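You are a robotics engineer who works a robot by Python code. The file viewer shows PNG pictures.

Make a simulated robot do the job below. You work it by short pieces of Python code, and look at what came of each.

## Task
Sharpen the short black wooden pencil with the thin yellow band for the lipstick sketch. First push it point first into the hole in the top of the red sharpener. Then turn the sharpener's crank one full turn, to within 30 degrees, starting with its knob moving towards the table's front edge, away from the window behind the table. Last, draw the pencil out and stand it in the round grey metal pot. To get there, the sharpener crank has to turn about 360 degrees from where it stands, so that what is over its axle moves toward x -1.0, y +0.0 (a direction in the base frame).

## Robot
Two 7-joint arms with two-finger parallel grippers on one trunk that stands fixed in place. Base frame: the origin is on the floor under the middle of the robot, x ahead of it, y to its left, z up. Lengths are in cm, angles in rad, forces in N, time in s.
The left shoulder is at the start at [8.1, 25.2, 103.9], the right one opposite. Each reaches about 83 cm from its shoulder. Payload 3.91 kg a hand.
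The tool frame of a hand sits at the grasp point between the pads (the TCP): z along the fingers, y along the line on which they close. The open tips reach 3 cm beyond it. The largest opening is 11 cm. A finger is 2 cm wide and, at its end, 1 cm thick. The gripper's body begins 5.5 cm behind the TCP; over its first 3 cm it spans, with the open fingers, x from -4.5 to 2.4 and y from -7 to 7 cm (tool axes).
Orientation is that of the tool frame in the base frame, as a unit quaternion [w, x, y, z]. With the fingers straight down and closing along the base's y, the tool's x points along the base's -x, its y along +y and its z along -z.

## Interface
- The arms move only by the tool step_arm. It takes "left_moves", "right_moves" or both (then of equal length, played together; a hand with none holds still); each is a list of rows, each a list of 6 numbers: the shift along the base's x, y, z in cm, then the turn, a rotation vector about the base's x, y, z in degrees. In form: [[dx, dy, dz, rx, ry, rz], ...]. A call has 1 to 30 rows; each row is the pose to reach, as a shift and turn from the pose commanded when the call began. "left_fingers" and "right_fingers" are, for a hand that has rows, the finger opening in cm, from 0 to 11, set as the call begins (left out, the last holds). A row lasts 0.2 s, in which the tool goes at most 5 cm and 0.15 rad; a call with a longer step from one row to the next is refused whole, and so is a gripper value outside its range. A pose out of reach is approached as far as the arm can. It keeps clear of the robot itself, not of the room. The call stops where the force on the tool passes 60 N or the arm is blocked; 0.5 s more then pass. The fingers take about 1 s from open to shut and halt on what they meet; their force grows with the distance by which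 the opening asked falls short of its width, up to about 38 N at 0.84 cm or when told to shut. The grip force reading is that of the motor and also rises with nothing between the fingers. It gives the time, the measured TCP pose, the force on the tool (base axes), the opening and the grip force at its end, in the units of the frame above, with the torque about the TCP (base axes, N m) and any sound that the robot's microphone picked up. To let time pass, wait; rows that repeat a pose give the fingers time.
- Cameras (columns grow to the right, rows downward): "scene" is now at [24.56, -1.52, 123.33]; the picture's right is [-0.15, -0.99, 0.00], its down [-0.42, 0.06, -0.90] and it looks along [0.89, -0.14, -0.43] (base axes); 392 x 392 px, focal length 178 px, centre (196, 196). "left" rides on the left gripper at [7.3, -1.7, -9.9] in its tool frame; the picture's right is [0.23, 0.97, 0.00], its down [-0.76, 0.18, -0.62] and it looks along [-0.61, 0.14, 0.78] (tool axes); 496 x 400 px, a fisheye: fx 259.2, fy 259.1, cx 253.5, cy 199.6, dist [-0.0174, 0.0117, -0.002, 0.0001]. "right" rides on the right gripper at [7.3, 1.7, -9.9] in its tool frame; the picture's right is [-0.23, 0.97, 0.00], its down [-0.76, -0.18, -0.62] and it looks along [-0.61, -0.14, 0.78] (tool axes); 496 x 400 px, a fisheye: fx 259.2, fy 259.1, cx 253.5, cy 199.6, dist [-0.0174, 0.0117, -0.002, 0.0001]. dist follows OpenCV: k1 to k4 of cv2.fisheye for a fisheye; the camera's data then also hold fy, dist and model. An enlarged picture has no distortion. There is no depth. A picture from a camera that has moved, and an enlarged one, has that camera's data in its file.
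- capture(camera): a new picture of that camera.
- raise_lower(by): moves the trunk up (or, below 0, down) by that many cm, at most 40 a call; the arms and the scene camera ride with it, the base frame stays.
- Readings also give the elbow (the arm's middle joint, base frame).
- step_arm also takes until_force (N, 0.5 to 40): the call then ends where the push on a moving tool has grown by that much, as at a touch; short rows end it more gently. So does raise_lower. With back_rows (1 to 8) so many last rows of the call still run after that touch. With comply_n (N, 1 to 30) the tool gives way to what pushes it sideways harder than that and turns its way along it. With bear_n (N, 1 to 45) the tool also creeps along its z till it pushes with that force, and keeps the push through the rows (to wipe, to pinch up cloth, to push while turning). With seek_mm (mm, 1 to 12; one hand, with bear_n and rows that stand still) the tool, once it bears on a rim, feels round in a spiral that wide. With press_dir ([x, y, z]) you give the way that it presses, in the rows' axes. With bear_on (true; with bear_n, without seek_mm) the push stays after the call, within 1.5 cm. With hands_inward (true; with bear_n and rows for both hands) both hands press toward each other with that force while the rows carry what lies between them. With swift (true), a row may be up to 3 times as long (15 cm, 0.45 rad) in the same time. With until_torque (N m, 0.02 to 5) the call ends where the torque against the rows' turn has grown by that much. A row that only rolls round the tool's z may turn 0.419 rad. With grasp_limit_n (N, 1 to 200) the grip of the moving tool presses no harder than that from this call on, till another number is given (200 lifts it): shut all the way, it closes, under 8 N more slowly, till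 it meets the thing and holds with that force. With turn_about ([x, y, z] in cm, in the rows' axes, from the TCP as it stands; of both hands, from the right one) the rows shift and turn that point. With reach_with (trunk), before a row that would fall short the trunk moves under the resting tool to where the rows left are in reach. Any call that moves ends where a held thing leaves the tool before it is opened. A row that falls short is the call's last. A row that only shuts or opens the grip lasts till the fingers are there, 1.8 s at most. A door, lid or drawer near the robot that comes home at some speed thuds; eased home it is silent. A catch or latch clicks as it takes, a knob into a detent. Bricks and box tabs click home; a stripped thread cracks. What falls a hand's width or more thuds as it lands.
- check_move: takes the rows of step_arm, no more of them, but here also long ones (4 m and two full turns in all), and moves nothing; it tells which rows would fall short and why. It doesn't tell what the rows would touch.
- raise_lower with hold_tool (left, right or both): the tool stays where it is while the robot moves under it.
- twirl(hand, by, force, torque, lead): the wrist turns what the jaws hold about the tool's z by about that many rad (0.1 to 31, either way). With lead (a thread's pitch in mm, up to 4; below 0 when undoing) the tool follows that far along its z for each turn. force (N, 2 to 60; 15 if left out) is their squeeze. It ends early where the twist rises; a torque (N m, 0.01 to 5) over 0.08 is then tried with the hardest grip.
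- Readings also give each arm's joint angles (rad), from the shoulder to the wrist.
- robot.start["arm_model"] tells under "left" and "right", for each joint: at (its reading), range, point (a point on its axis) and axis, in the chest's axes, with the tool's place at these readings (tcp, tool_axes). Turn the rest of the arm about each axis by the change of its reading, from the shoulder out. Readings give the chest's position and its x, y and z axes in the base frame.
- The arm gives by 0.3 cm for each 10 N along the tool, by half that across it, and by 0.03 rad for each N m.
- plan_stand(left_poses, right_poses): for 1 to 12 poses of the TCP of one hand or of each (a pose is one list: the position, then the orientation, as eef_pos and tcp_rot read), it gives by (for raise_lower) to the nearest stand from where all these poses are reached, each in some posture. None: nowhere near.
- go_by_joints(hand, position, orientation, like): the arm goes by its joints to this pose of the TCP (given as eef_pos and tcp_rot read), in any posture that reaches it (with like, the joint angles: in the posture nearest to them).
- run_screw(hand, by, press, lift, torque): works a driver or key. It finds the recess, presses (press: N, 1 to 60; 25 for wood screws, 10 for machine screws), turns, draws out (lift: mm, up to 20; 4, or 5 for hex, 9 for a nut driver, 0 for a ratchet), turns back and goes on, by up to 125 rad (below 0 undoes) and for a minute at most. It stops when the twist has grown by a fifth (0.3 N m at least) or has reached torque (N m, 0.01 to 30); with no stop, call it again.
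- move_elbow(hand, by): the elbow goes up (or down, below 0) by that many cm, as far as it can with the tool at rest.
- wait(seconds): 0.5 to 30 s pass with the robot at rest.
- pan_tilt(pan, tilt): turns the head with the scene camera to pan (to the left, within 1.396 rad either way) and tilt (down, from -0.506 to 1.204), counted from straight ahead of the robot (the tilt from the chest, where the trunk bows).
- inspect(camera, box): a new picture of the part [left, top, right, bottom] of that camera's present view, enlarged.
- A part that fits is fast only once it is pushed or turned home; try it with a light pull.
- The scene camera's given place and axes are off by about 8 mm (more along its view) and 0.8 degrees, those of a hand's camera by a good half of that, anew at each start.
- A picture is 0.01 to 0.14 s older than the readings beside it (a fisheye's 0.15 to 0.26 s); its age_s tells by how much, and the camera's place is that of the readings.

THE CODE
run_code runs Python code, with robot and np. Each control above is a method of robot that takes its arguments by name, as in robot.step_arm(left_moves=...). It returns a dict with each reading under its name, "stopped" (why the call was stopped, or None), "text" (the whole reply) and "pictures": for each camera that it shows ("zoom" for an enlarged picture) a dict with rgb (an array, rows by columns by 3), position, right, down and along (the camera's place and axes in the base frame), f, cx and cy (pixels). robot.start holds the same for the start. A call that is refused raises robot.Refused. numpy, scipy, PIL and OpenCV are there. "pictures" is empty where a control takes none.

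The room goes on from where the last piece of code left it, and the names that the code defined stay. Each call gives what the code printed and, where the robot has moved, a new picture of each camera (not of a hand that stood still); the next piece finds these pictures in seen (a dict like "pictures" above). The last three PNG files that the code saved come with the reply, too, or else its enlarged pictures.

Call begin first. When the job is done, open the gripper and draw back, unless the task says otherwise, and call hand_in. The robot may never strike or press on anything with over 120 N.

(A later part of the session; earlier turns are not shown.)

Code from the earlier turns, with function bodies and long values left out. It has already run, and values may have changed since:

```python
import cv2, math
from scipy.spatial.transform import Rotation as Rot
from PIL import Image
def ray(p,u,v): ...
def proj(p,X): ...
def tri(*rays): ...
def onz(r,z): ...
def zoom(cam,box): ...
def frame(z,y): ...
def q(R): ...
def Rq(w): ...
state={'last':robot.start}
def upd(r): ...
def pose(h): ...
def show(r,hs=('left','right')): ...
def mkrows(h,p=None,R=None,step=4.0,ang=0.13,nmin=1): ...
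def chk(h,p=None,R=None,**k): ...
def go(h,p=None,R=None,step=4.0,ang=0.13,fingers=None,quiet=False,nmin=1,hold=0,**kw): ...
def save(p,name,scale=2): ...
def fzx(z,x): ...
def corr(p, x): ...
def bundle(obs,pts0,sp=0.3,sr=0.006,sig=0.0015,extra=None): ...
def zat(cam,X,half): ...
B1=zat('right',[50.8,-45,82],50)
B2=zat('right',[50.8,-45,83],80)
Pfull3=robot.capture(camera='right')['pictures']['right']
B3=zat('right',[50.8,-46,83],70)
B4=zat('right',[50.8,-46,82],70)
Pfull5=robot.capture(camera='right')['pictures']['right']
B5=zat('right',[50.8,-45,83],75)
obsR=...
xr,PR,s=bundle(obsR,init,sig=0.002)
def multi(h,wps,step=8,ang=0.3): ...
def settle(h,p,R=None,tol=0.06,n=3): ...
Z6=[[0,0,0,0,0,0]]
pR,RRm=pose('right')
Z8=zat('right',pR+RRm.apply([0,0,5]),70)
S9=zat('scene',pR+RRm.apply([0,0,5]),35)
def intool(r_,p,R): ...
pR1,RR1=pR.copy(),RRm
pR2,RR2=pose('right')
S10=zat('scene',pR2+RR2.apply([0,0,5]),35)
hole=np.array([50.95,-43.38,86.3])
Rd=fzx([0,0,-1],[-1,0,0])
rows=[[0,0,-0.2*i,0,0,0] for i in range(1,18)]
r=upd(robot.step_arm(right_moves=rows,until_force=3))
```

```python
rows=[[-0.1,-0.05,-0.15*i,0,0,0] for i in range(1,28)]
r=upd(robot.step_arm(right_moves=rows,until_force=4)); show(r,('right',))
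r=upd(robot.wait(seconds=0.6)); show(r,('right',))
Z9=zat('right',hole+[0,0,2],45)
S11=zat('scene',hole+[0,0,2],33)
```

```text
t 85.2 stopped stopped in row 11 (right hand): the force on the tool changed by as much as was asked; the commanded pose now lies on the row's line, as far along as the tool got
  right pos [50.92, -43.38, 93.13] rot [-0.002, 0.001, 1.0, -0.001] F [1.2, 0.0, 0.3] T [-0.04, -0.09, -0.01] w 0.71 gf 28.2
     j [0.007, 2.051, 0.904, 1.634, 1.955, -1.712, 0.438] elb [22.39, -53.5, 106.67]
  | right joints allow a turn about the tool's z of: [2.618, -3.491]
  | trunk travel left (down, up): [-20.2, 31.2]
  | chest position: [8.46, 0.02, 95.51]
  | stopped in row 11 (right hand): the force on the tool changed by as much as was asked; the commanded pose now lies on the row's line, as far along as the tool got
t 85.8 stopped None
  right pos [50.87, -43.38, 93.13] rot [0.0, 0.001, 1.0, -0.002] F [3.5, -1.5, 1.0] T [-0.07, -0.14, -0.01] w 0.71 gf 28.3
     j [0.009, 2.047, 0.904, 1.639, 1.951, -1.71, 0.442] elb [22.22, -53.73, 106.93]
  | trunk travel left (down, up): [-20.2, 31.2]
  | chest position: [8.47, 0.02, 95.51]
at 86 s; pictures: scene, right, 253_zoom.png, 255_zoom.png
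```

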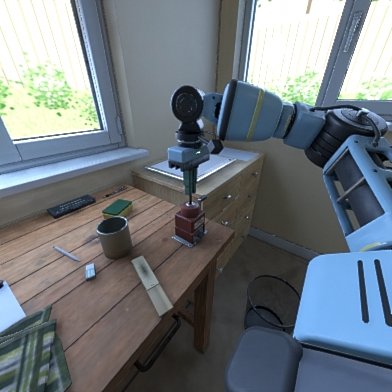

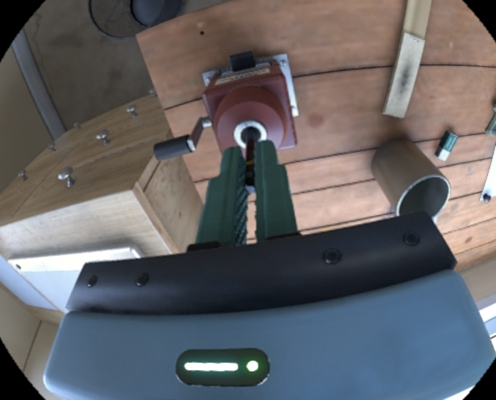

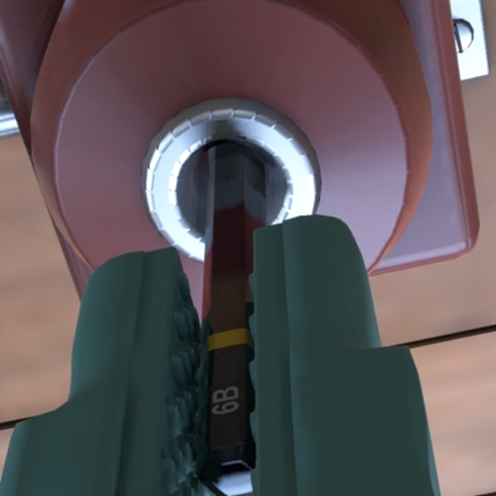

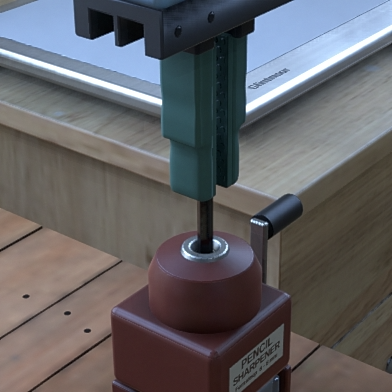

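```python
def nudge(h,dx=0,dy=0,dz=0,n=4,**kw):
    r=upd(robot.step_arm(**{h+'_moves':[[dx,dy,dz,0,0,0]]*n},**kw))
    r2=upd(robot.wait(seconds=0.6))
    print(r['stopped'],'pos',r2[h+'_eef_pos'],'rot',r2[h+'_tcp_rot'],'F',r2[h+'_force'],'T',r2[h+'_wrist_torque'],'w',r2[h+'_grip_width']); return r2
r=nudge('right',0.22,-0.08,0)
```

```text
None pos [50.97, -43.49, 93.14] rot [-0.002, 0.001, 1.0, -0.001] F [-0.5, -1.4, -0.5] T [-0.02, 0.03, 0.02] w 0.71
at 87 s; pictures: scene
```

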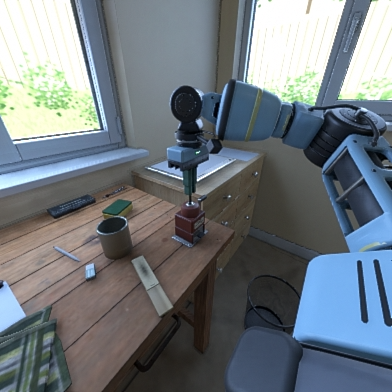

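```python
rows=[[0,-0.02,-0.15*i,0,0,0] for i in range(1,21)]
r=upd(robot.step_arm(right_moves=rows,until_force=5)); show(r,('right',))
r=upd(robot.wait(seconds=0.6)); show(r,('right',))
Z9=zat('right',hole+[0,0,2],45)
S11=zat('scene',hole+[0,0,2],33)
```

```text
t 88.6 stopped stopped in row 4 (right hand): the force on the tool changed by as much as was asked; the commanded pose now lies on the row's line, as far along as the tool got
  right pos [50.95, -43.48, 93.14] rot [-0.002, 0.001, 1.0, -0.001] F [-0.1, 0.8, 0.7] T [0.0, 0.03, 0.05] w 0.71 gf 28.2
     j [0.005, 2.056, 0.902, 1.627, 1.958, -1.712, 0.435] elb [22.47, -53.56, 106.67]
  | right joints allow a turn about the tool's z of: [2.618, -3.491]
  | trunk travel left (down, up): [-20.2, 31.2]
  | chest position: [8.45, 0.02, 95.51]
  | stopped in row 4 (right hand): the force on the tool changed by as much as was asked; the commanded pose now lies on the row's line, as far along as the tool got
t 89.2 stopped None
  right pos [51.0, -43.46, 93.08] rot [-0.002, 0.001, 1.0, 0.0] F [0.3, -0.2, -0.3] T [-0.04, 0.0, -0.01] w 0.71 gf 28.9
     j [0.003, 2.056, 0.901, 1.623, 1.957, -1.712, 0.431] elb [22.47, -53.56, 106.67]
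  | trunk travel left (down, up): [-20.2, 31.2]
  | chest position: [8.45, 0.02, 95.51]
at 89 s; pictures: scene, 263_zoom.png, 265_zoom.png
```

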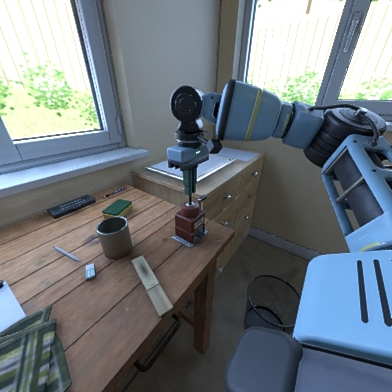

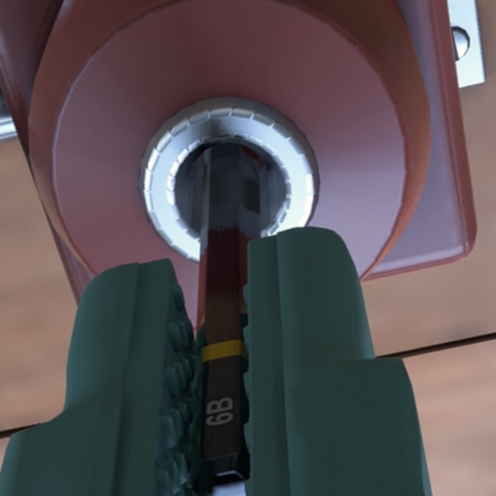

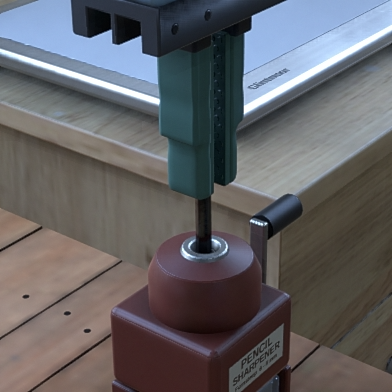

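```python
r=upd(robot.step_arm(right_moves=Z6*12,bear_n=8)); show(r,('right',))
r=upd(robot.wait(seconds=0.6)); show(r,('right',))
Z9=zat('right',hole+[0,0,2],45)
S11=zat('scene',hole+[0,0,2],33)
```

```text
t 91.7 stopped None
  right pos [51.07, -43.44, 93.04] rot [-0.001, 0.001, 1.0, -0.002] F [-1.0, -1.2, 7.4] T [-0.08, -0.04, -0.01] w 0.71 gf 27.8
     j [0.005, 2.056, 0.901, 1.628, 1.953, -1.709, 0.435] elb [22.64, -53.9, 107.01]
  | right joints allow a turn about the tool's z of: [2.618, -3.491]
  | trunk travel left (down, up): [-20.2, 31.2]
  | chest position: [8.49, 0.11, 95.62]
t 92.3 stopped None
  right pos [51.07, -43.43, 93.04] rot [-0.001, 0.001, 1.0, -0.002] F [-1.0, -0.5, 8.5] T [-0.05, 0.03, -0.03] w 0.71 gf 28.1
     j [0.005, 2.056, 0.901, 1.628, 1.953, -1.709, 0.435] elb [22.64, -53.9, 107.01]
  | trunk travel left (down, up): [-20.2, 31.2]
  | chest position: [8.5, 0.11, 95.62]
at 92 s; pictures: scene, 270_zoom.png, 272_zoom.png
```

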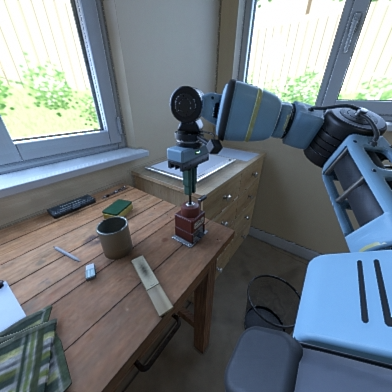

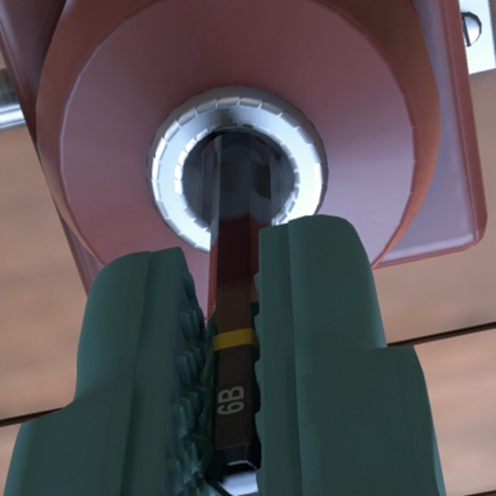

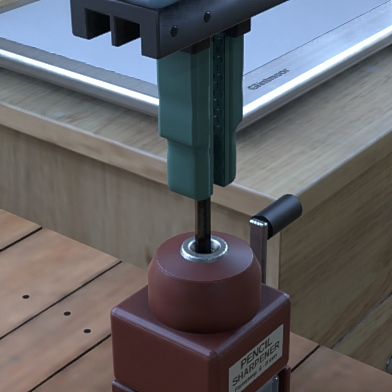

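```python
r=upd(robot.step_arm(right_moves=Z6*10,bear_n=14)); show(r,('right',))
r=nudge('right',0,0,0.33)
# height of the box top, under the dome, for comparison with the depth reached
print('box corner',tri(ray(corr(B2,xr),178,212),ray(corr(B4,xr),263,190),ray(corr(B3,xr),324,220)))
```

```text
t 94.5 stopped None
  right pos [51.06, -43.43, 93.04] rot [0.0, 0.001, 1.0, -0.002] F [0.6, 0.4, 15.6] T [0.01, -0.05, -0.01] w 0.71 gf 28.1
     j [0.005, 2.054, 0.899, 1.628, 1.953, -1.705, 0.433] elb [22.64, -53.9, 107.01]
  | right joints allow a turn about the tool's z of: [2.618, -3.491]
  | trunk travel left (down, up): [-20.2, 31.2]
  | chest position: [8.46, 0.15, 95.63]
None pos [51.06, -43.41, 93.04] rot [0.0, 0.001, 1.0, -0.002] F [0.6, -1.2, 10.4] T [-0.07, 0.03, 0.03] w 0.71
box corner (array([ 48.13, -46.48,  82.74]), [0.07, 0.06, 0.11])
at 96 s; pictures: scene
```

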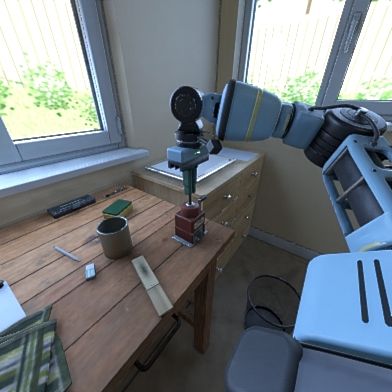

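```python
for i in range(5):
    if state['last']['right_force'][2]<2.5: break
    r=nudge('right',0,0,0.2)
pIns,RIns=pose('right')
r=upd(robot.step_arm(right_moves=Z6*4,right_fingers=3)); show(r,('right',))
r=go('right',pIns+[0,0,6],Rd,step=1,hold=1)
Z10=zat('right',hole+[0,0,2],60)
S12=zat('scene',hole+[0,0,2],33)
```

```text
None pos [51.09, -43.41, 93.05] rot [-0.002, 0.001, 1.0, -0.002] F [-0.4, -0.9, 3.6] T [-0.08, -0.02, -0.02] w 0.71
None pos [51.2, -43.48, 93.13] rot [-0.002, 0.0, 1.0, 0.0] F [0.2, -0.6, 2.7] T [0.02, 0.03, 0.03] w 0.71
None pos [51.01, -43.44, 93.21] rot [-0.002, 0.0, 1.0, -0.001] F [-1.2, -0.8, -1.1] T [0.01, -0.01, 0.0] w 0.71
t 101.9 stopped None
  right pos [51.01, -43.43, 93.21] rot [-0.002, 0.0, 1.0, -0.001] F [0.3, 0.2, -0.4] T [-0.01, -0.04, 0.0] w 3.0 gf 0.1
     j [0.009, 2.058, 0.897, 1.623, 1.96, -1.712, 0.431] elb [22.54, -53.42, 106.86]
  | right joints allow a turn about the tool's z of: [2.618, -3.491]
  | trunk travel left (down, up): [-20.2, 31.2]
  | chest position: [8.54, 0.08, 95.62]
t 103.9 stopped None
  right pos [51.18, -43.47, 99.25] rot [0.001, 0.001, 1.0, 0.003] F [-0.6, -1.0, 0.1] T [-0.03, -0.02, -0.02] w 3.0 gf 0.0
     j [0.072, 2.133, 0.927, 1.497, 2.023, -1.815, 0.386] elb [22.87, -52.17, 109.31]
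  | right joints allow a turn about the tool's z of: [2.967, -3.316]
  | trunk travel left (down, up): [-20.2, 31.2]
  | chest position: [8.53, 0.07, 95.62]
at 104 s; pictures: scene, right, 287_zoom.png, 289_zoom.png
```

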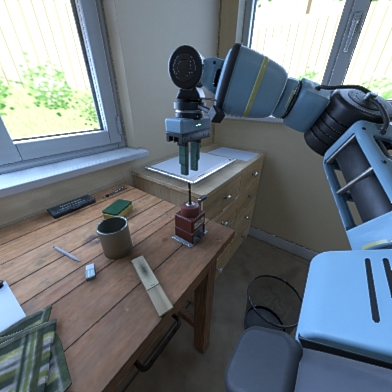

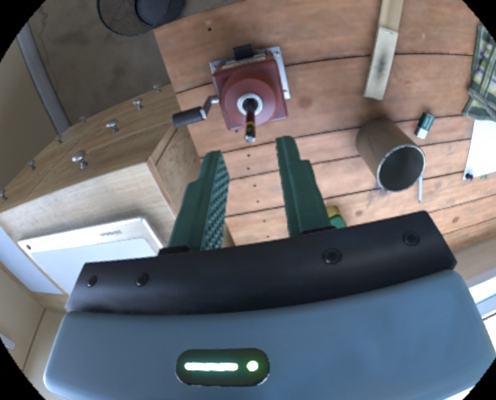

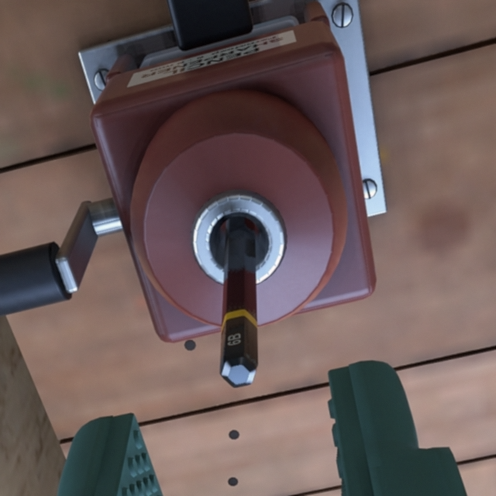

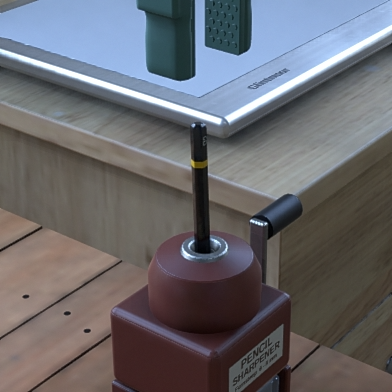

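```python
Pn=robot.capture(camera='right')['pictures']['right']
print('cab corner',tri(ray(corr(Pn,xr),147,162),ray(corr(Pfull3,xr),177,44),ray(corr(Pfull5,xr),324,211)))
print('cab corner b',tri(ray(corr(B5,xr),429,455),ray(corr(Pfull3,xr),177,44)))
print('table corner',tri(ray(corr(Pn,xr),153,31),ray(corr(Pfull3,xr),333,61),ray(corr(B5,xr),73,384)))
save(Pn,'n.png');save(Pfull3,'p3.png');save(Pfull5,'p5.png')
```

```text
cab corner (array([ 57.41, -60.55,  77.4 ]), [0.68, 0.42, 0.43])
cab corner b (array([ 57.2 , -60.48,  76.84]), [0.06, 0.06])
table corner (array([ 40.27, -54.24,  73.91]), [0.25, 0.11, 0.19])
at 104 s; pictures: n.png, p3.png, p5.png
```

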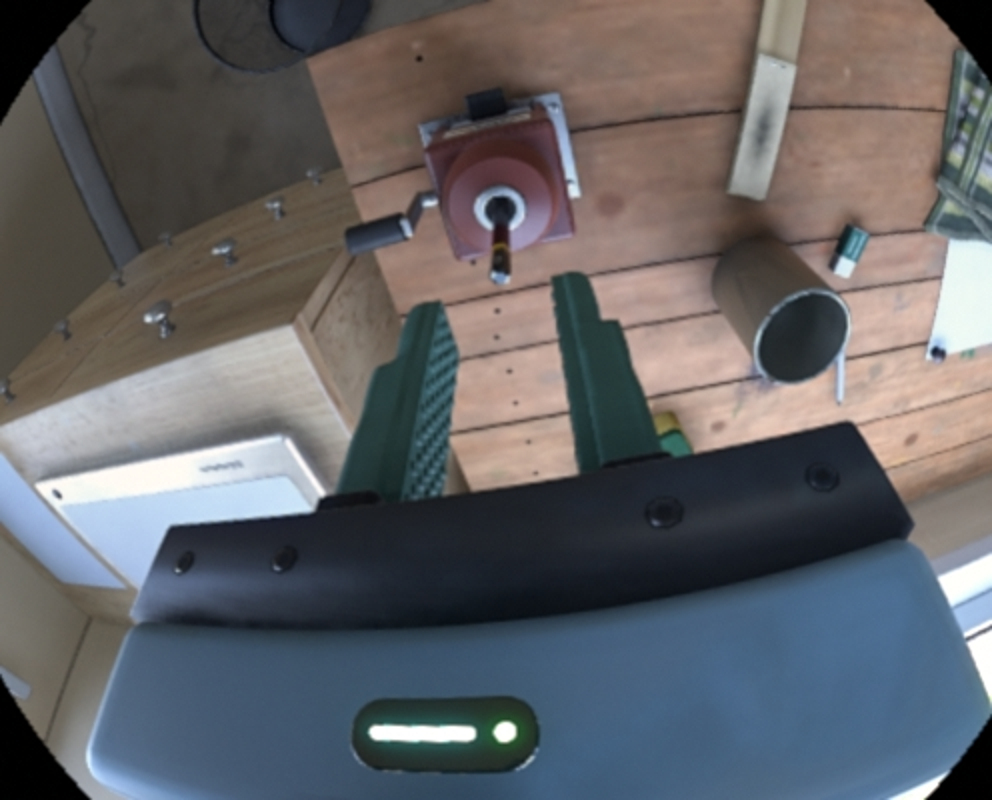

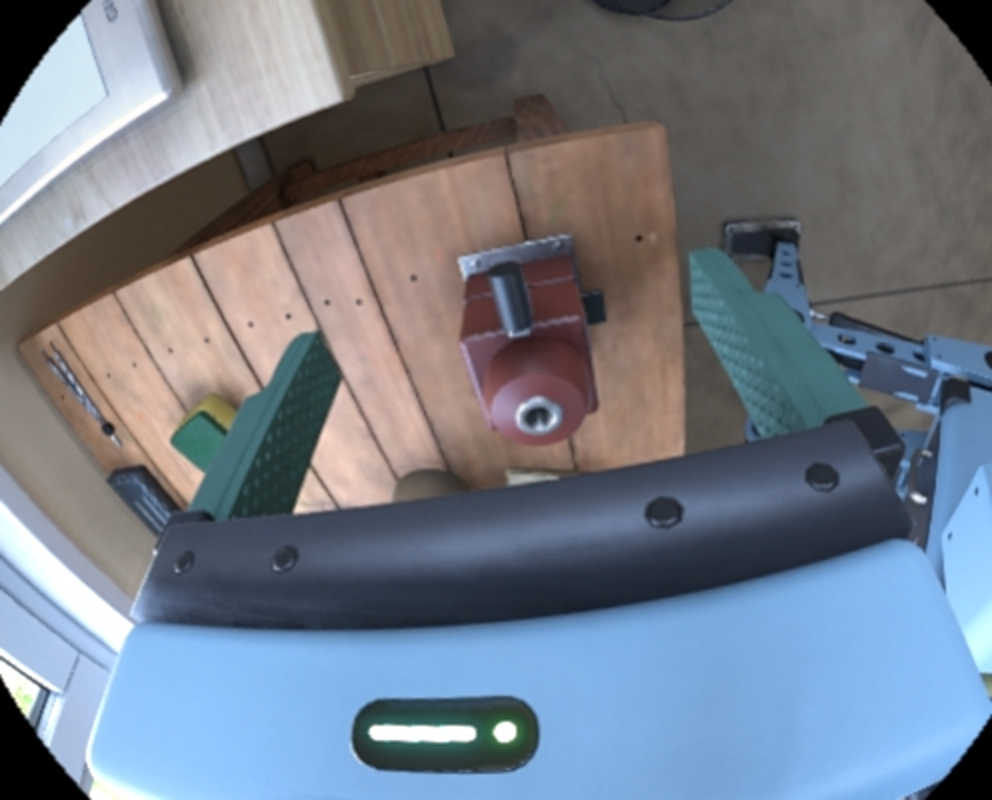

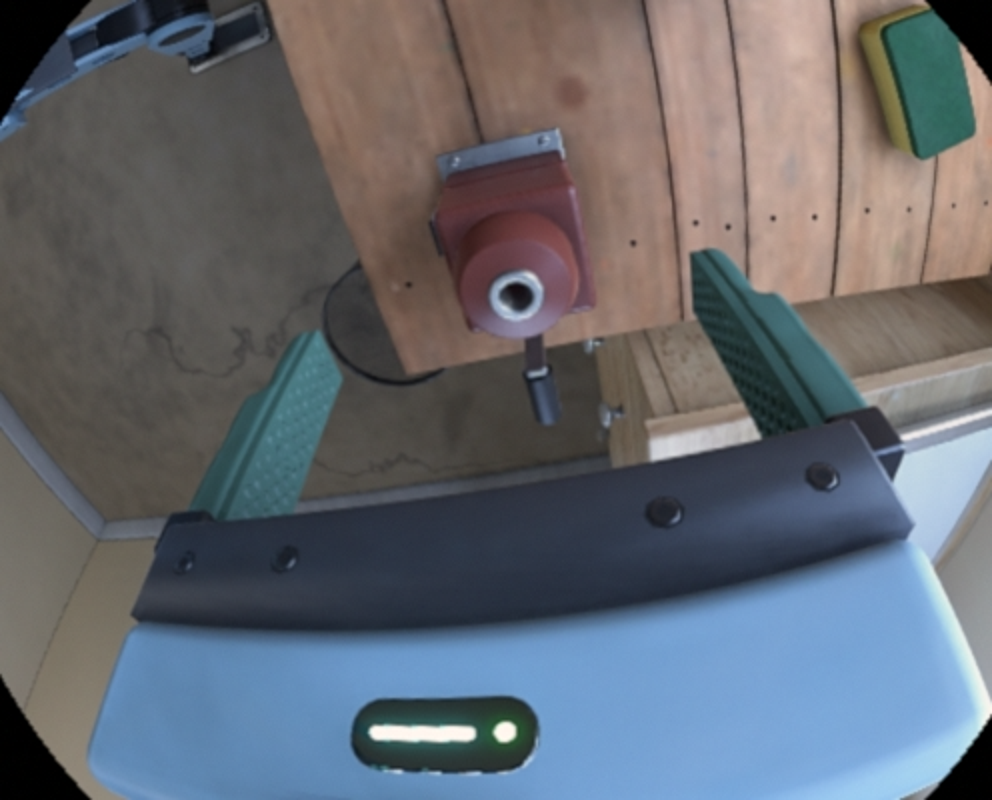

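```python
be=np.radians(20); zc=np.array([0,np.sin(be),-np.cos(be)]); Rc=fzx(zc,[0,-1,0])
knob=np.array([50.92,-50.2,85.35]); rad=3.88
pg=knob-1.6*zc
def circ(th): return np.array([-rad*np.sin(th),0,rad*(np.cos(th)-1)])
wps=[([51,-52.5,99.5],Rc),(pg-6*zc,Rc),(pg,Rc)]+[(pg+circ(np.radians(a)),Rc) for a in range(30,361,30)]
print(robot.check_move(right_moves=multi('right',wps))['text'])
r=go('right',[51,-53,99.5],Rc,step=2,ang=0.12,fingers=4,hold=1)
r=go('right',pg-5*zc,Rc,step=1.5,hold=2)
K1=zat('right',knob+[0,1,-1],70)
S13=zat('scene',knob+[0,2,0],33)
```

```text
every row is in reach
t 107.2 stopped None
  right pos [50.91, -52.95, 99.53] rot [-0.124, 0.697, -0.697, -0.12] F [-0.6, -0.2, 0.9] T [-0.06, 0.01, 0.0] w 3.99 gf 0.2
     j [-0.075, 2.028, 1.065, 1.077, 2.126, -1.95, -1.525] elb [22.83, -53.72, 105.94]
  | right joints allow a turn about the tool's z of: [4.712, -1.396]
  | trunk travel left (down, up): [-20.2, 31.2]
  | chest position: [8.53, 0.08, 95.62]
t 108.9 stopped None
  right pos [50.99, -52.52, 91.59] rot [-0.123, 0.696, -0.696, -0.124] F [-1.1, -0.2, 0.9] T [-0.01, 0.0, 0.03] w 3.99 gf 0.1
     j [-0.18, 1.908, 1.065, 1.26, 2.091, -1.796, -1.503] elb [21.13, -55.5, 102.07]
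  | right joints allow a turn about the tool's z of: [4.887, -1.396]
  | trunk travel left (down, up): [-20.2, 31.2]
  | chest position: [8.68, 0.08, 95.46]
at 109 s; pictures: scene, right, 296_zoom.png, 298_zoom.png
```

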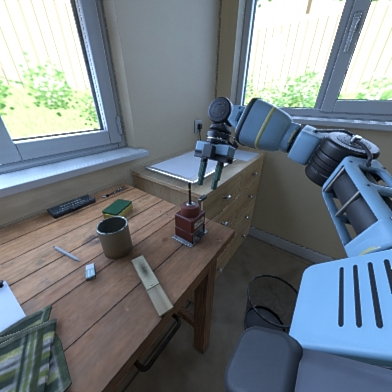

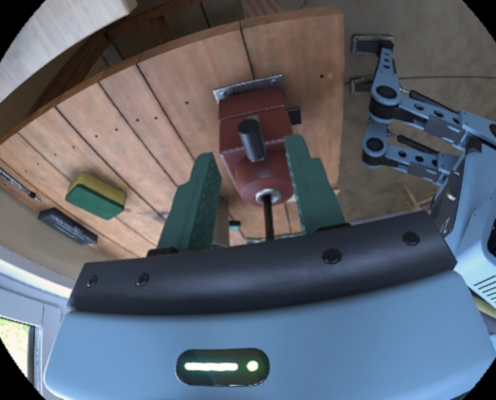

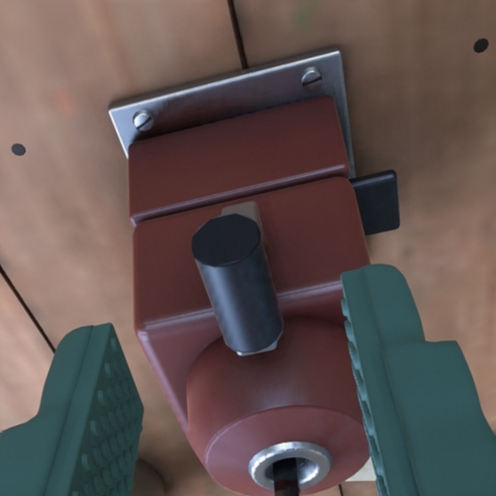

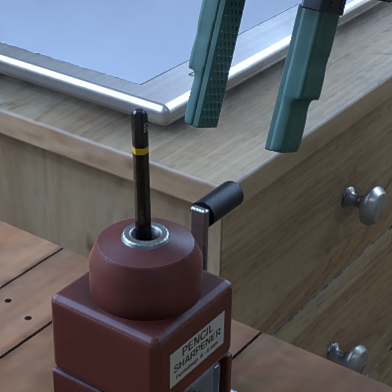

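```python
obsR2=obsR+[(K1,'kend',(226,240)),(K1,'sbr',(143,121)),(K1,'sfr',(311,77)),(K1,'d0',(481,45)),(K1,'d1',(17,149)),(K1,'ktop',(258,351))]
xr,PR,s=bundle(obsR2,PR,sig=0.002)
r=go('right',pg,Rc,step=0.5,hold=1,until_force=4)
settle('right',pg,Rc,tol=0.1)
K2=zat('right',knob+[0,1,-1],70)
S14=zat('scene',knob+[0,2,0],33)
```

```text
mount [ 0.145  0.394 -0.251] [-0.148 -0.022  0.116] sd [0.044 0.095 0.094] [0.124 0.089 0.118] cost 27.42
sfl [ 48.38 -39.31  75.49] [0.04 0.05 0.17]
sfr [ 48.34 -47.38  75.45] [0.04 0.04 0.12]
sbr [ 53.74 -47.4   75.54] [0.05 0.06 0.14]
d0 [ 43.04 -46.75  74.95] [0.05 0.04 0.12]
d1 [ 58.17 -47.17  74.97] [0.05 0.04 0.12]
hole [ 50.95 -43.37  86.77] [0.03 0.03 0.11]
kend [ 50.91 -51.12  85.83] [0.03 0.03 0.09]
ktop [ 50.94 -47.93  86.2 ] [0.02 0.03 0.09]
axle [ 50.83 -47.3   82.01] [0.08 0.04 0.15]
t 111.8 stopped None
  right pos [50.8, -50.67, 86.71] rot [-0.123, 0.697, -0.696, -0.121] F [-0.2, 0.0, -0.7] T [0.0, -0.01, -0.01] w 3.99 gf 0.1
     j [-0.225, 1.852, 1.026, 1.401, 2.07, -1.667, -1.461] elb [20.14, -56.32, 100.21]
  | right joints allow a turn about the tool's z of: [4.538, -1.571]
  | trunk travel left (down, up): [-20.2, 31.2]
  | chest position: [8.68, 0.07, 95.46]
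settled [ 50.74 -50.73  86.86] err [-0.18  0.02  0.01] [-0.21 -0.25  0.04]
at 114 s; pictures: scene, right, 305_zoom.png, 307_zoom.png
```

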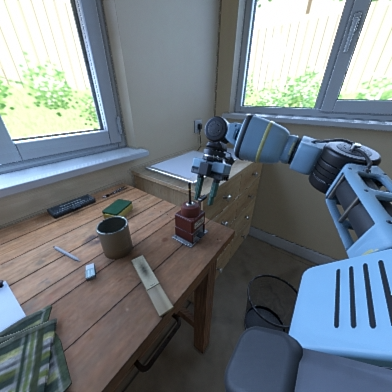

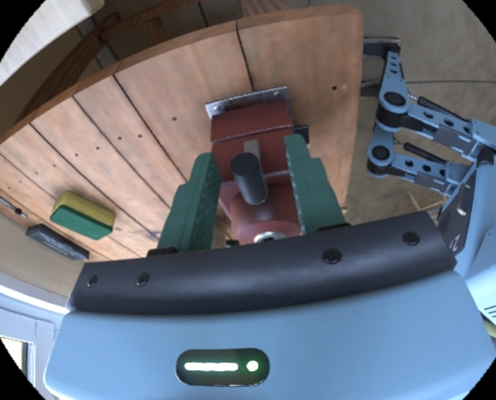

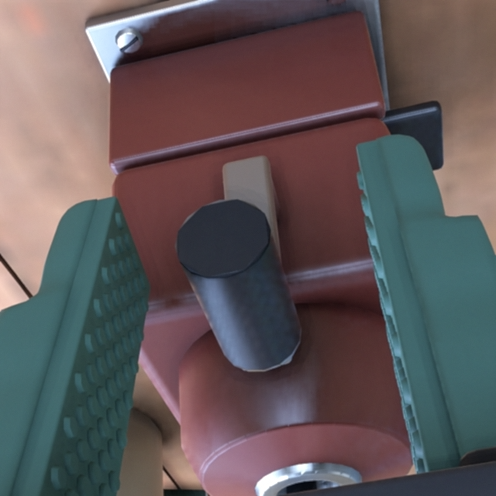

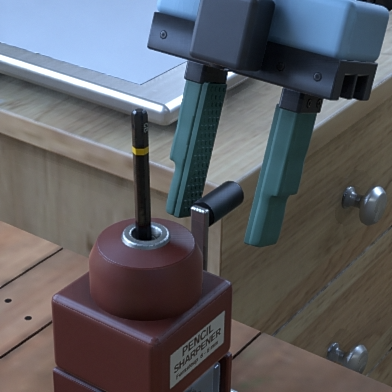

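```python
obsR3=obsR2+[(K2,'kend',(224,238)),(K2,'sbr',(128,41)),(K1,'abot',(240,204)),(K2,'abot',(245,159)),(B4,'abot',(170,200)),(B1,'abot',(137,243)),(B2,'abot',(153,273))]
PR['abot']=np.array([50.9,-48.1,81.5])
xr,PR,s=bundle(obsR3,PR,sig=0.002); print(s.fun[-14:].round(1))
for Zz,nm in ((B1,'b1'),(B2,'b2')):
    im=np.asarray(Zz['rgb']).astype(np.uint8).copy(); im=cv2.resize(im,None,fx=2,fy=2,interpolation=cv2.INTER_CUBIC)
    for z,col in ((82.0,(0,255,0)),(85.83,(255,0,0))):
        a_=proj(corr(Zz,xr),[50.94,-46.5,z])*2; b_=proj(corr(Zz,xr),[50.94,-51.1,z])*2
        cv2.line(im,tuple(int(v) for v in a_),tuple(int(v) for v in b_),col,1)
    Image.fromarray(im[400:800,50:450]).resize((800,800),Image.BICUBIC).save(nm+'.png')
```

```text
mount [ 0.141  0.36  -0.193] [-0.268  0.004  0.131] sd [0.039 0.088 0.086] [0.103 0.082 0.111] cost 34.91
sfl [ 48.4  -39.34  75.63] [0.04 0.04 0.16]
sfr [ 48.36 -47.38  75.55] [0.03 0.04 0.11]
sbr [ 53.72 -47.4   75.67] [0.04 0.06 0.12]
d0 [ 43.09 -46.76  75.07] [0.04 0.04 0.11]
d1 [ 58.13 -47.17  75.09] [0.05 0.04 0.11]
hole [ 50.95 -43.37  86.81] [0.03 0.03 0.11]
kend [ 50.89 -51.11  85.88] [0.03 0.03 0.08]
ktop [ 50.94 -47.93  86.23] [0.02 0.03 0.09]
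axle [ 50.86 -47.29  82.04] [0.07 0.04 0.15]
abot [ 50.88 -48.07  81.28] [0.03 0.03 0.09]
[-0.8 -0.3  0.2 -0.5  1.3  0.1  0.7 -1.2 -0.4  0.4  0.9 -0.   0.8  2.2]
at 114 s; pictures: b1.png, b2.png
```

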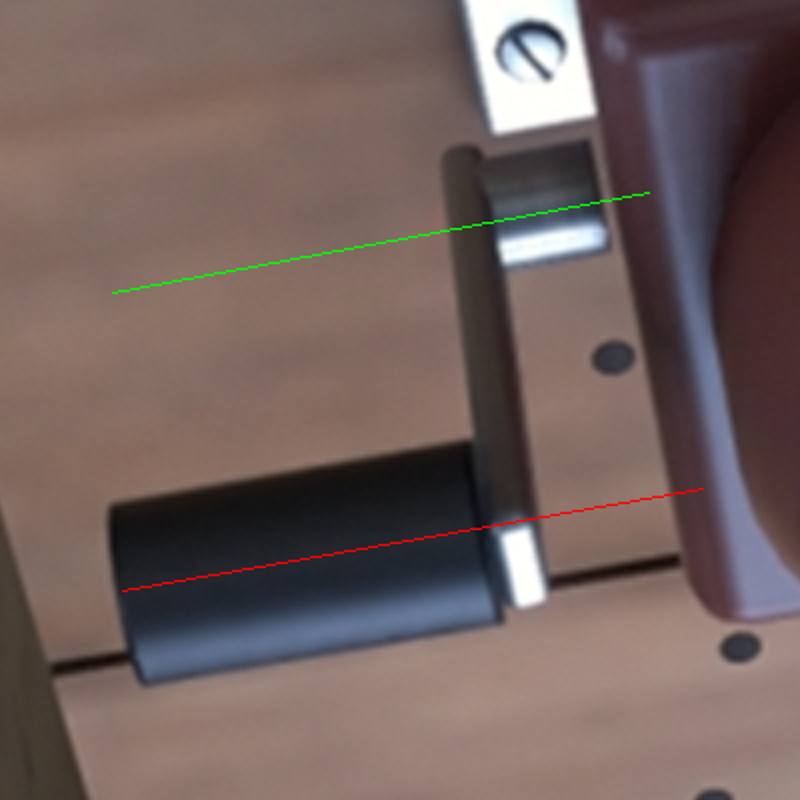

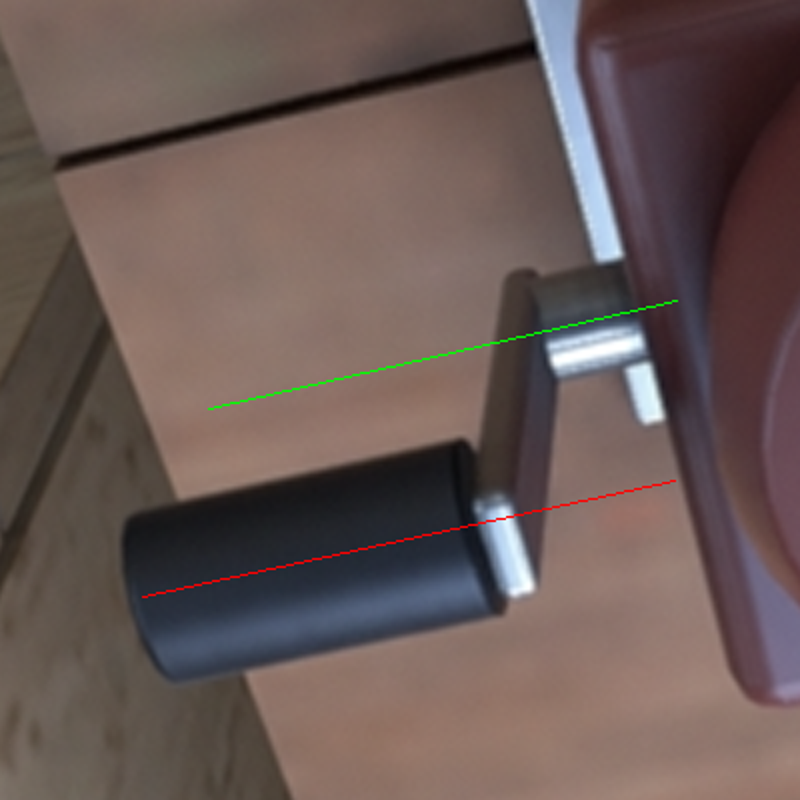

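```python
rad=4.0; knob=np.array([50.91,-50.2,85.88]); pg=knob-1.5*zc
settle('right',pg,Rc,tol=0.1)
r=upd(robot.step_arm(right_moves=Z6*3,right_fingers=2.0)); 
r=upd(robot.step_arm(right_moves=Z6*6,right_fingers=0,grasp_limit_n=14)); show(r,('right',))
K3=zat('right',knob+[0,1,-1],70)
S15=zat('scene',[50.9,-48,84],33)
```

```text
settled [ 50.94 -50.65  87.33] err [0.03 0.06 0.04] [-0.13 -0.2   0.21]
t 118.9 stopped None
  right pos [50.94, -50.66, 87.32] rot [-0.121, 0.697, -0.696, -0.12] F [0.0, 0.0, -0.3] T [0.0, 0.01, 0.02] w 1.44 gf 11.5
     j [-0.218, 1.864, 1.025, 1.391, 2.075, -1.676, -1.457] elb [20.68, -56.54, 100.39]
  | right joints allow a turn about the tool's z of: [4.538, -1.571]
  | trunk travel left (down, up): [-20.2, 31.2]
  | chest position: [8.68, 0.07, 95.46]
at 119 s; pictures: scene, right, 315_zoom.png, 317_zoom.png
```

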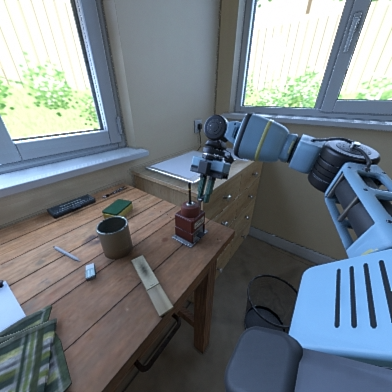

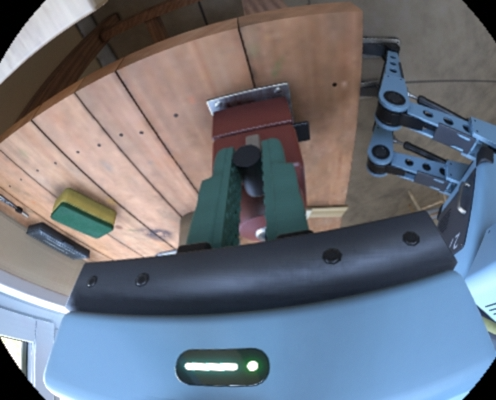

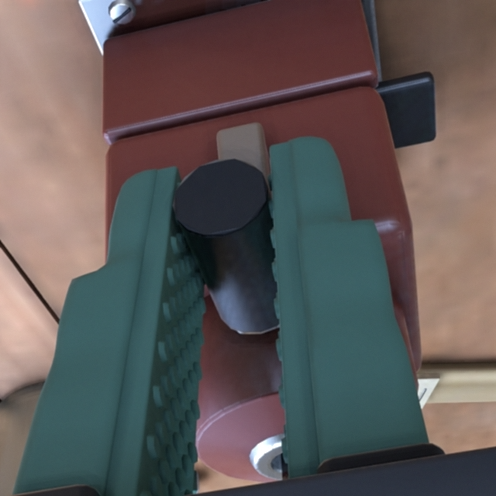

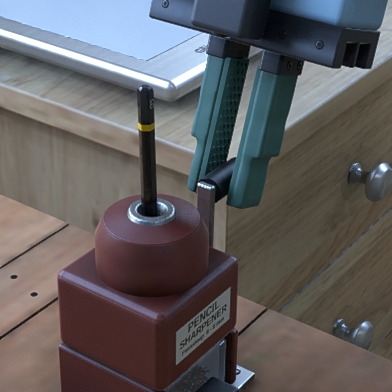

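```python
pg0,_=pose('right'); state['th']=0.
def crank(to,dth=5,uf=14,off=(0,0,0)):
    t0=state['th']; n=int(np.ceil(abs(to-t0)/dth))
    rows=[list(map(float,circ(np.radians(t0+(to-t0)*i/n))-circ(np.radians(t0))+np.array(off)*i/n))+[0,0,0] for i in range(1,n+1)]
    r=upd(robot.step_arm(right_moves=rows,until_force=uf)); 
    r2=upd(robot.wait(seconds=0.5))
    p=np.array(r2['right_eef_pos']); c=pg0-[0,0,rad]; v=p-c
    print('to',to,'stopped',r['stopped'],'| ang',round(np.degrees(np.arctan2(-v[0],v[2]))%360,1),'r',round(np.hypot(v[0],v[2]),2),'pos',p,'F',r2['right_force'],'T',r2['right_wrist_torque'],'w',r2['right_grip_width'],r2['right_grip_force'])
    for line in r['text'].split('\n'):
        if 'sound' in line or 'heard' in line: print(line)
    if r['stopped'] is None: state['th']=to
    return r
def look():
    p,R=pose('right'); a=zat('right',p+R.apply([0,0,2.5]),70); b=zat('scene',[50.9,-48,84],33); return a,b
r=crank(45); K4,S16=look()
```

```text
to 45 stopped None | ang 44.7 r 3.97 pos [ 48.15 -50.56  86.14] F [2.4, 0.3, 0.7] T [0.03, -0.12, -0.04] w 1.43 11.5
at 122 s; pictures: scene, right, 322_zoom.png, 324_zoom.png
```

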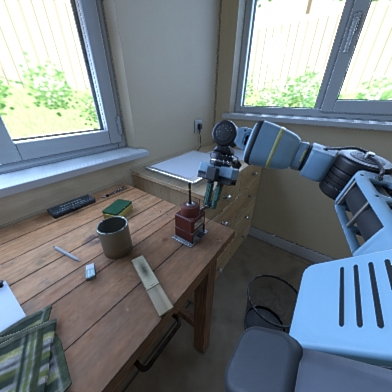

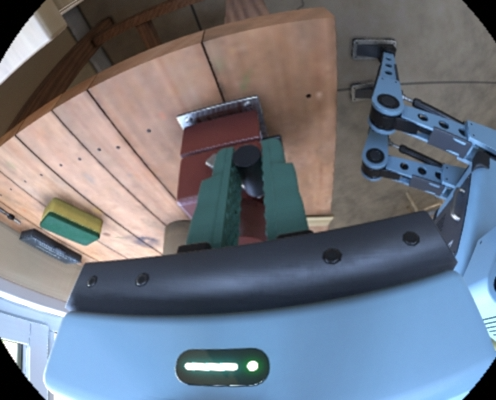

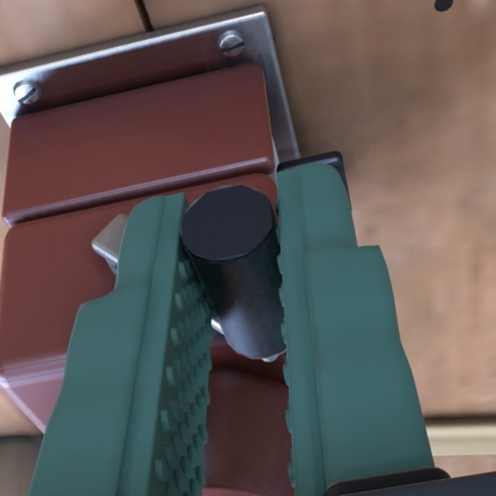

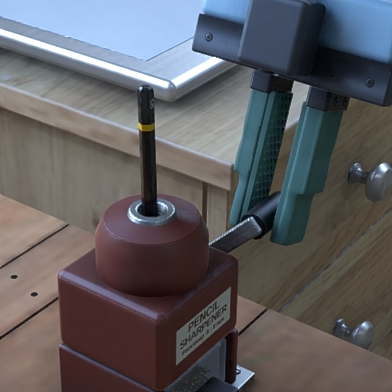

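```python
r=crank(90)
if r['stopped'] is None: r=crank(135)
K4,S16=look()
```

```text
to 90 stopped None | ang 88.4 r 4.0 pos [ 46.94 -50.63  83.43] F [-0.4, 0.5, 0.6] T [-0.02, -0.05, -0.01] w 1.43 11.6
to 135 stopped None | ang 134.9 r 4.48 pos [ 47.77 -50.58  80.16] F [-8.5, -0.2, 0.0] T [-0.01, -0.01, 0.0] w 1.42 11.6
at 127 s; pictures: scene, right, 331_zoom.png, 333_zoom.png
```

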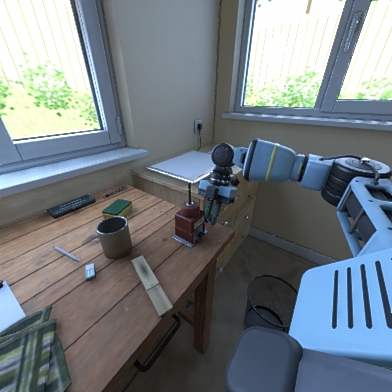

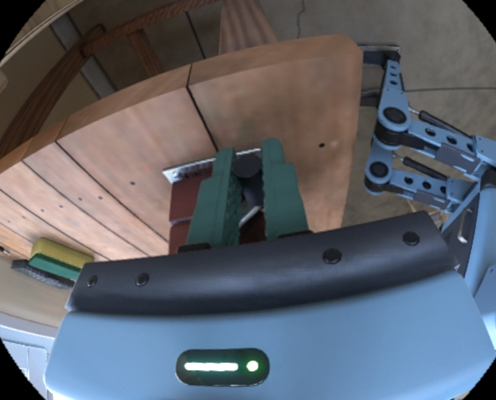

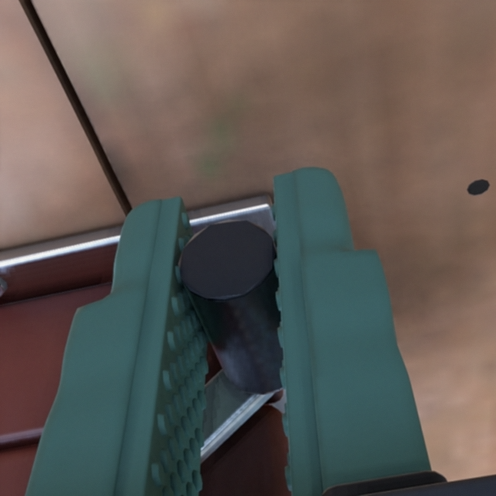

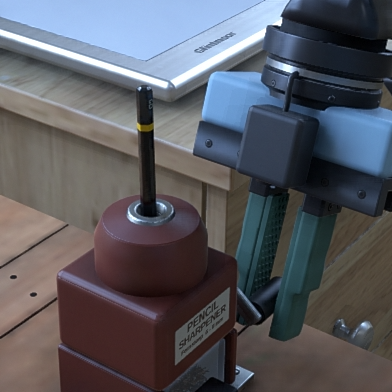

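```python
r=crank(160,uf=12,off=(0,0,0.1))
if r['stopped'] is None: r=crank(180,uf=12)
K4,S16=look()
```

```text
to 160 stopped None | ang 160.2 r 4.28 pos [ 49.49 -50.57  79.29] F [-3.1, 1.4, 0.0] T [0.04, -0.01, 0.01] w 1.41 11.3
to 180 stopped None | ang 181.0 r 4.08 pos [ 51.01 -50.65  79.24] F [-2.0, -0.6, -0.2] T [-0.03, -0.04, -0.01] w 1.41 11.1
at 131 s; pictures: scene, right, 340_zoom.png, 342_zoom.png
```

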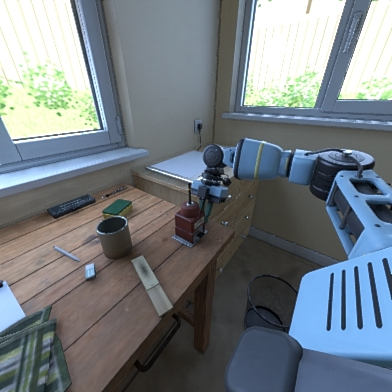

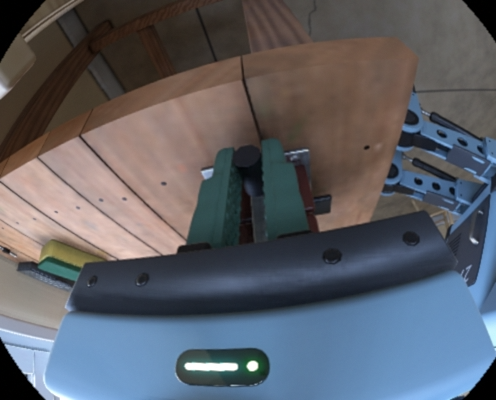

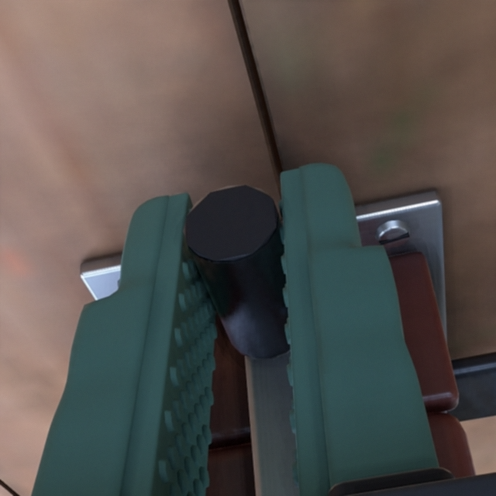

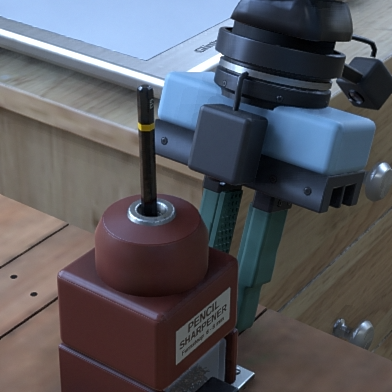

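```python
r=crank(235,uf=12,off=(0,0,-0.8))
K4,S16=look()
if r['stopped'] is None: r=crank(270,uf=12,off=(0,0,0.45))
K5,S17=look()
save(K4,'k4.png',1);save(K5,'k5.png',1);save(S17,'s17.png',1)
```

```text
to 235 stopped None | ang 227.7 r 4.41 pos [ 54.2  -50.52  80.35] F [-4.3, -0.5, 0.1] T [0.04, -0.02, 0.0] w 1.43 11.5
to 270 stopped None | ang 268.7 r 4.05 pos [ 54.99 -50.61  83.23] F [-0.5, 0.0, 0.0] T [-0.01, -0.07, -0.02] w 1.45 11.7
at 136 s; pictures: scene, right, k4.png, k5.png, s17.png
```

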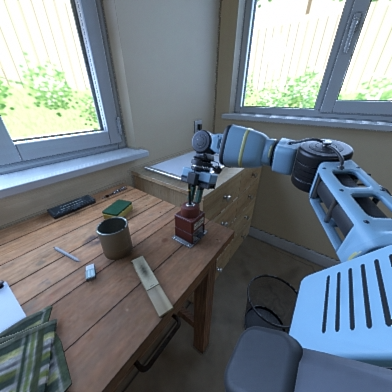

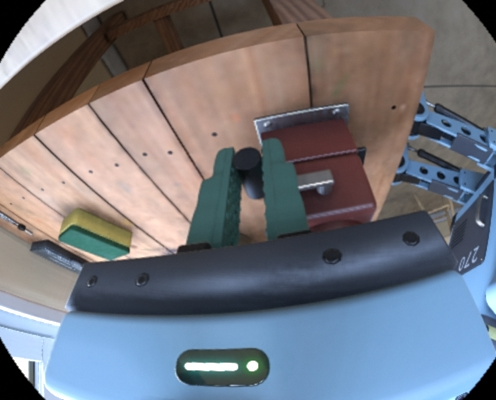

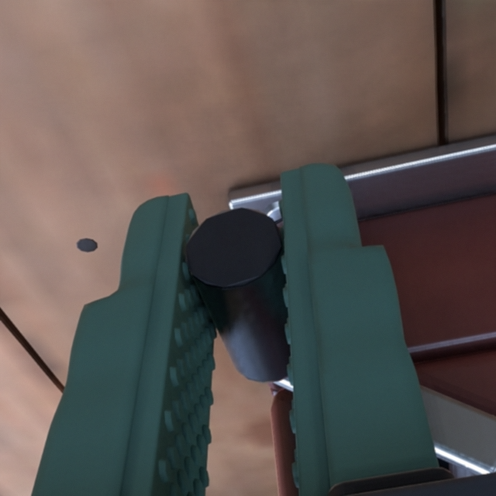

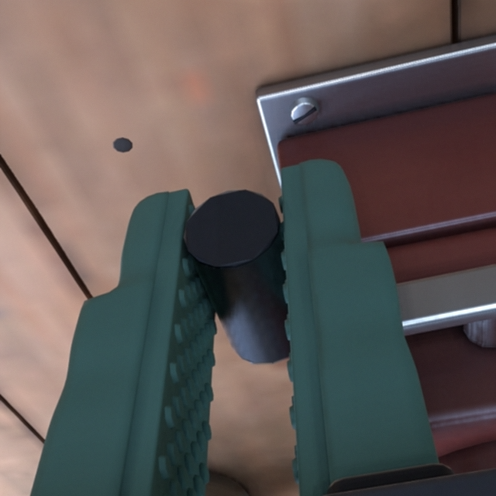

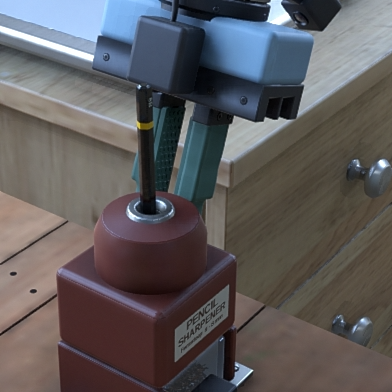

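```python
r=crank(310,uf=12,off=(0,0,0.3))
K4,S16=look()
if r['stopped'] is None: r=crank(360,uf=12,off=(0,0,-0.15))
K5,S17=look()
save(K4,'k4.png',1);save(K5,'k5.png',1);save(S17,'s17.png',1)
```

```text
to 310 stopped None | ang 310.0 r 4.26 pos [ 54.2  -50.61  86.06] F [3.1, 0.0, 0.1] T [-0.01, -0.13, -0.04] w 1.45 11.1
to 360 stopped None | ang 359.1 r 4.23 pos [ 51.01 -50.69  87.55] F [1.2, 0.3, 2.1] T [0.05, -0.12, -0.04] w 1.45 11.3
at 142 s; pictures: scene, right, k4.png, k5.png, s17.png
```

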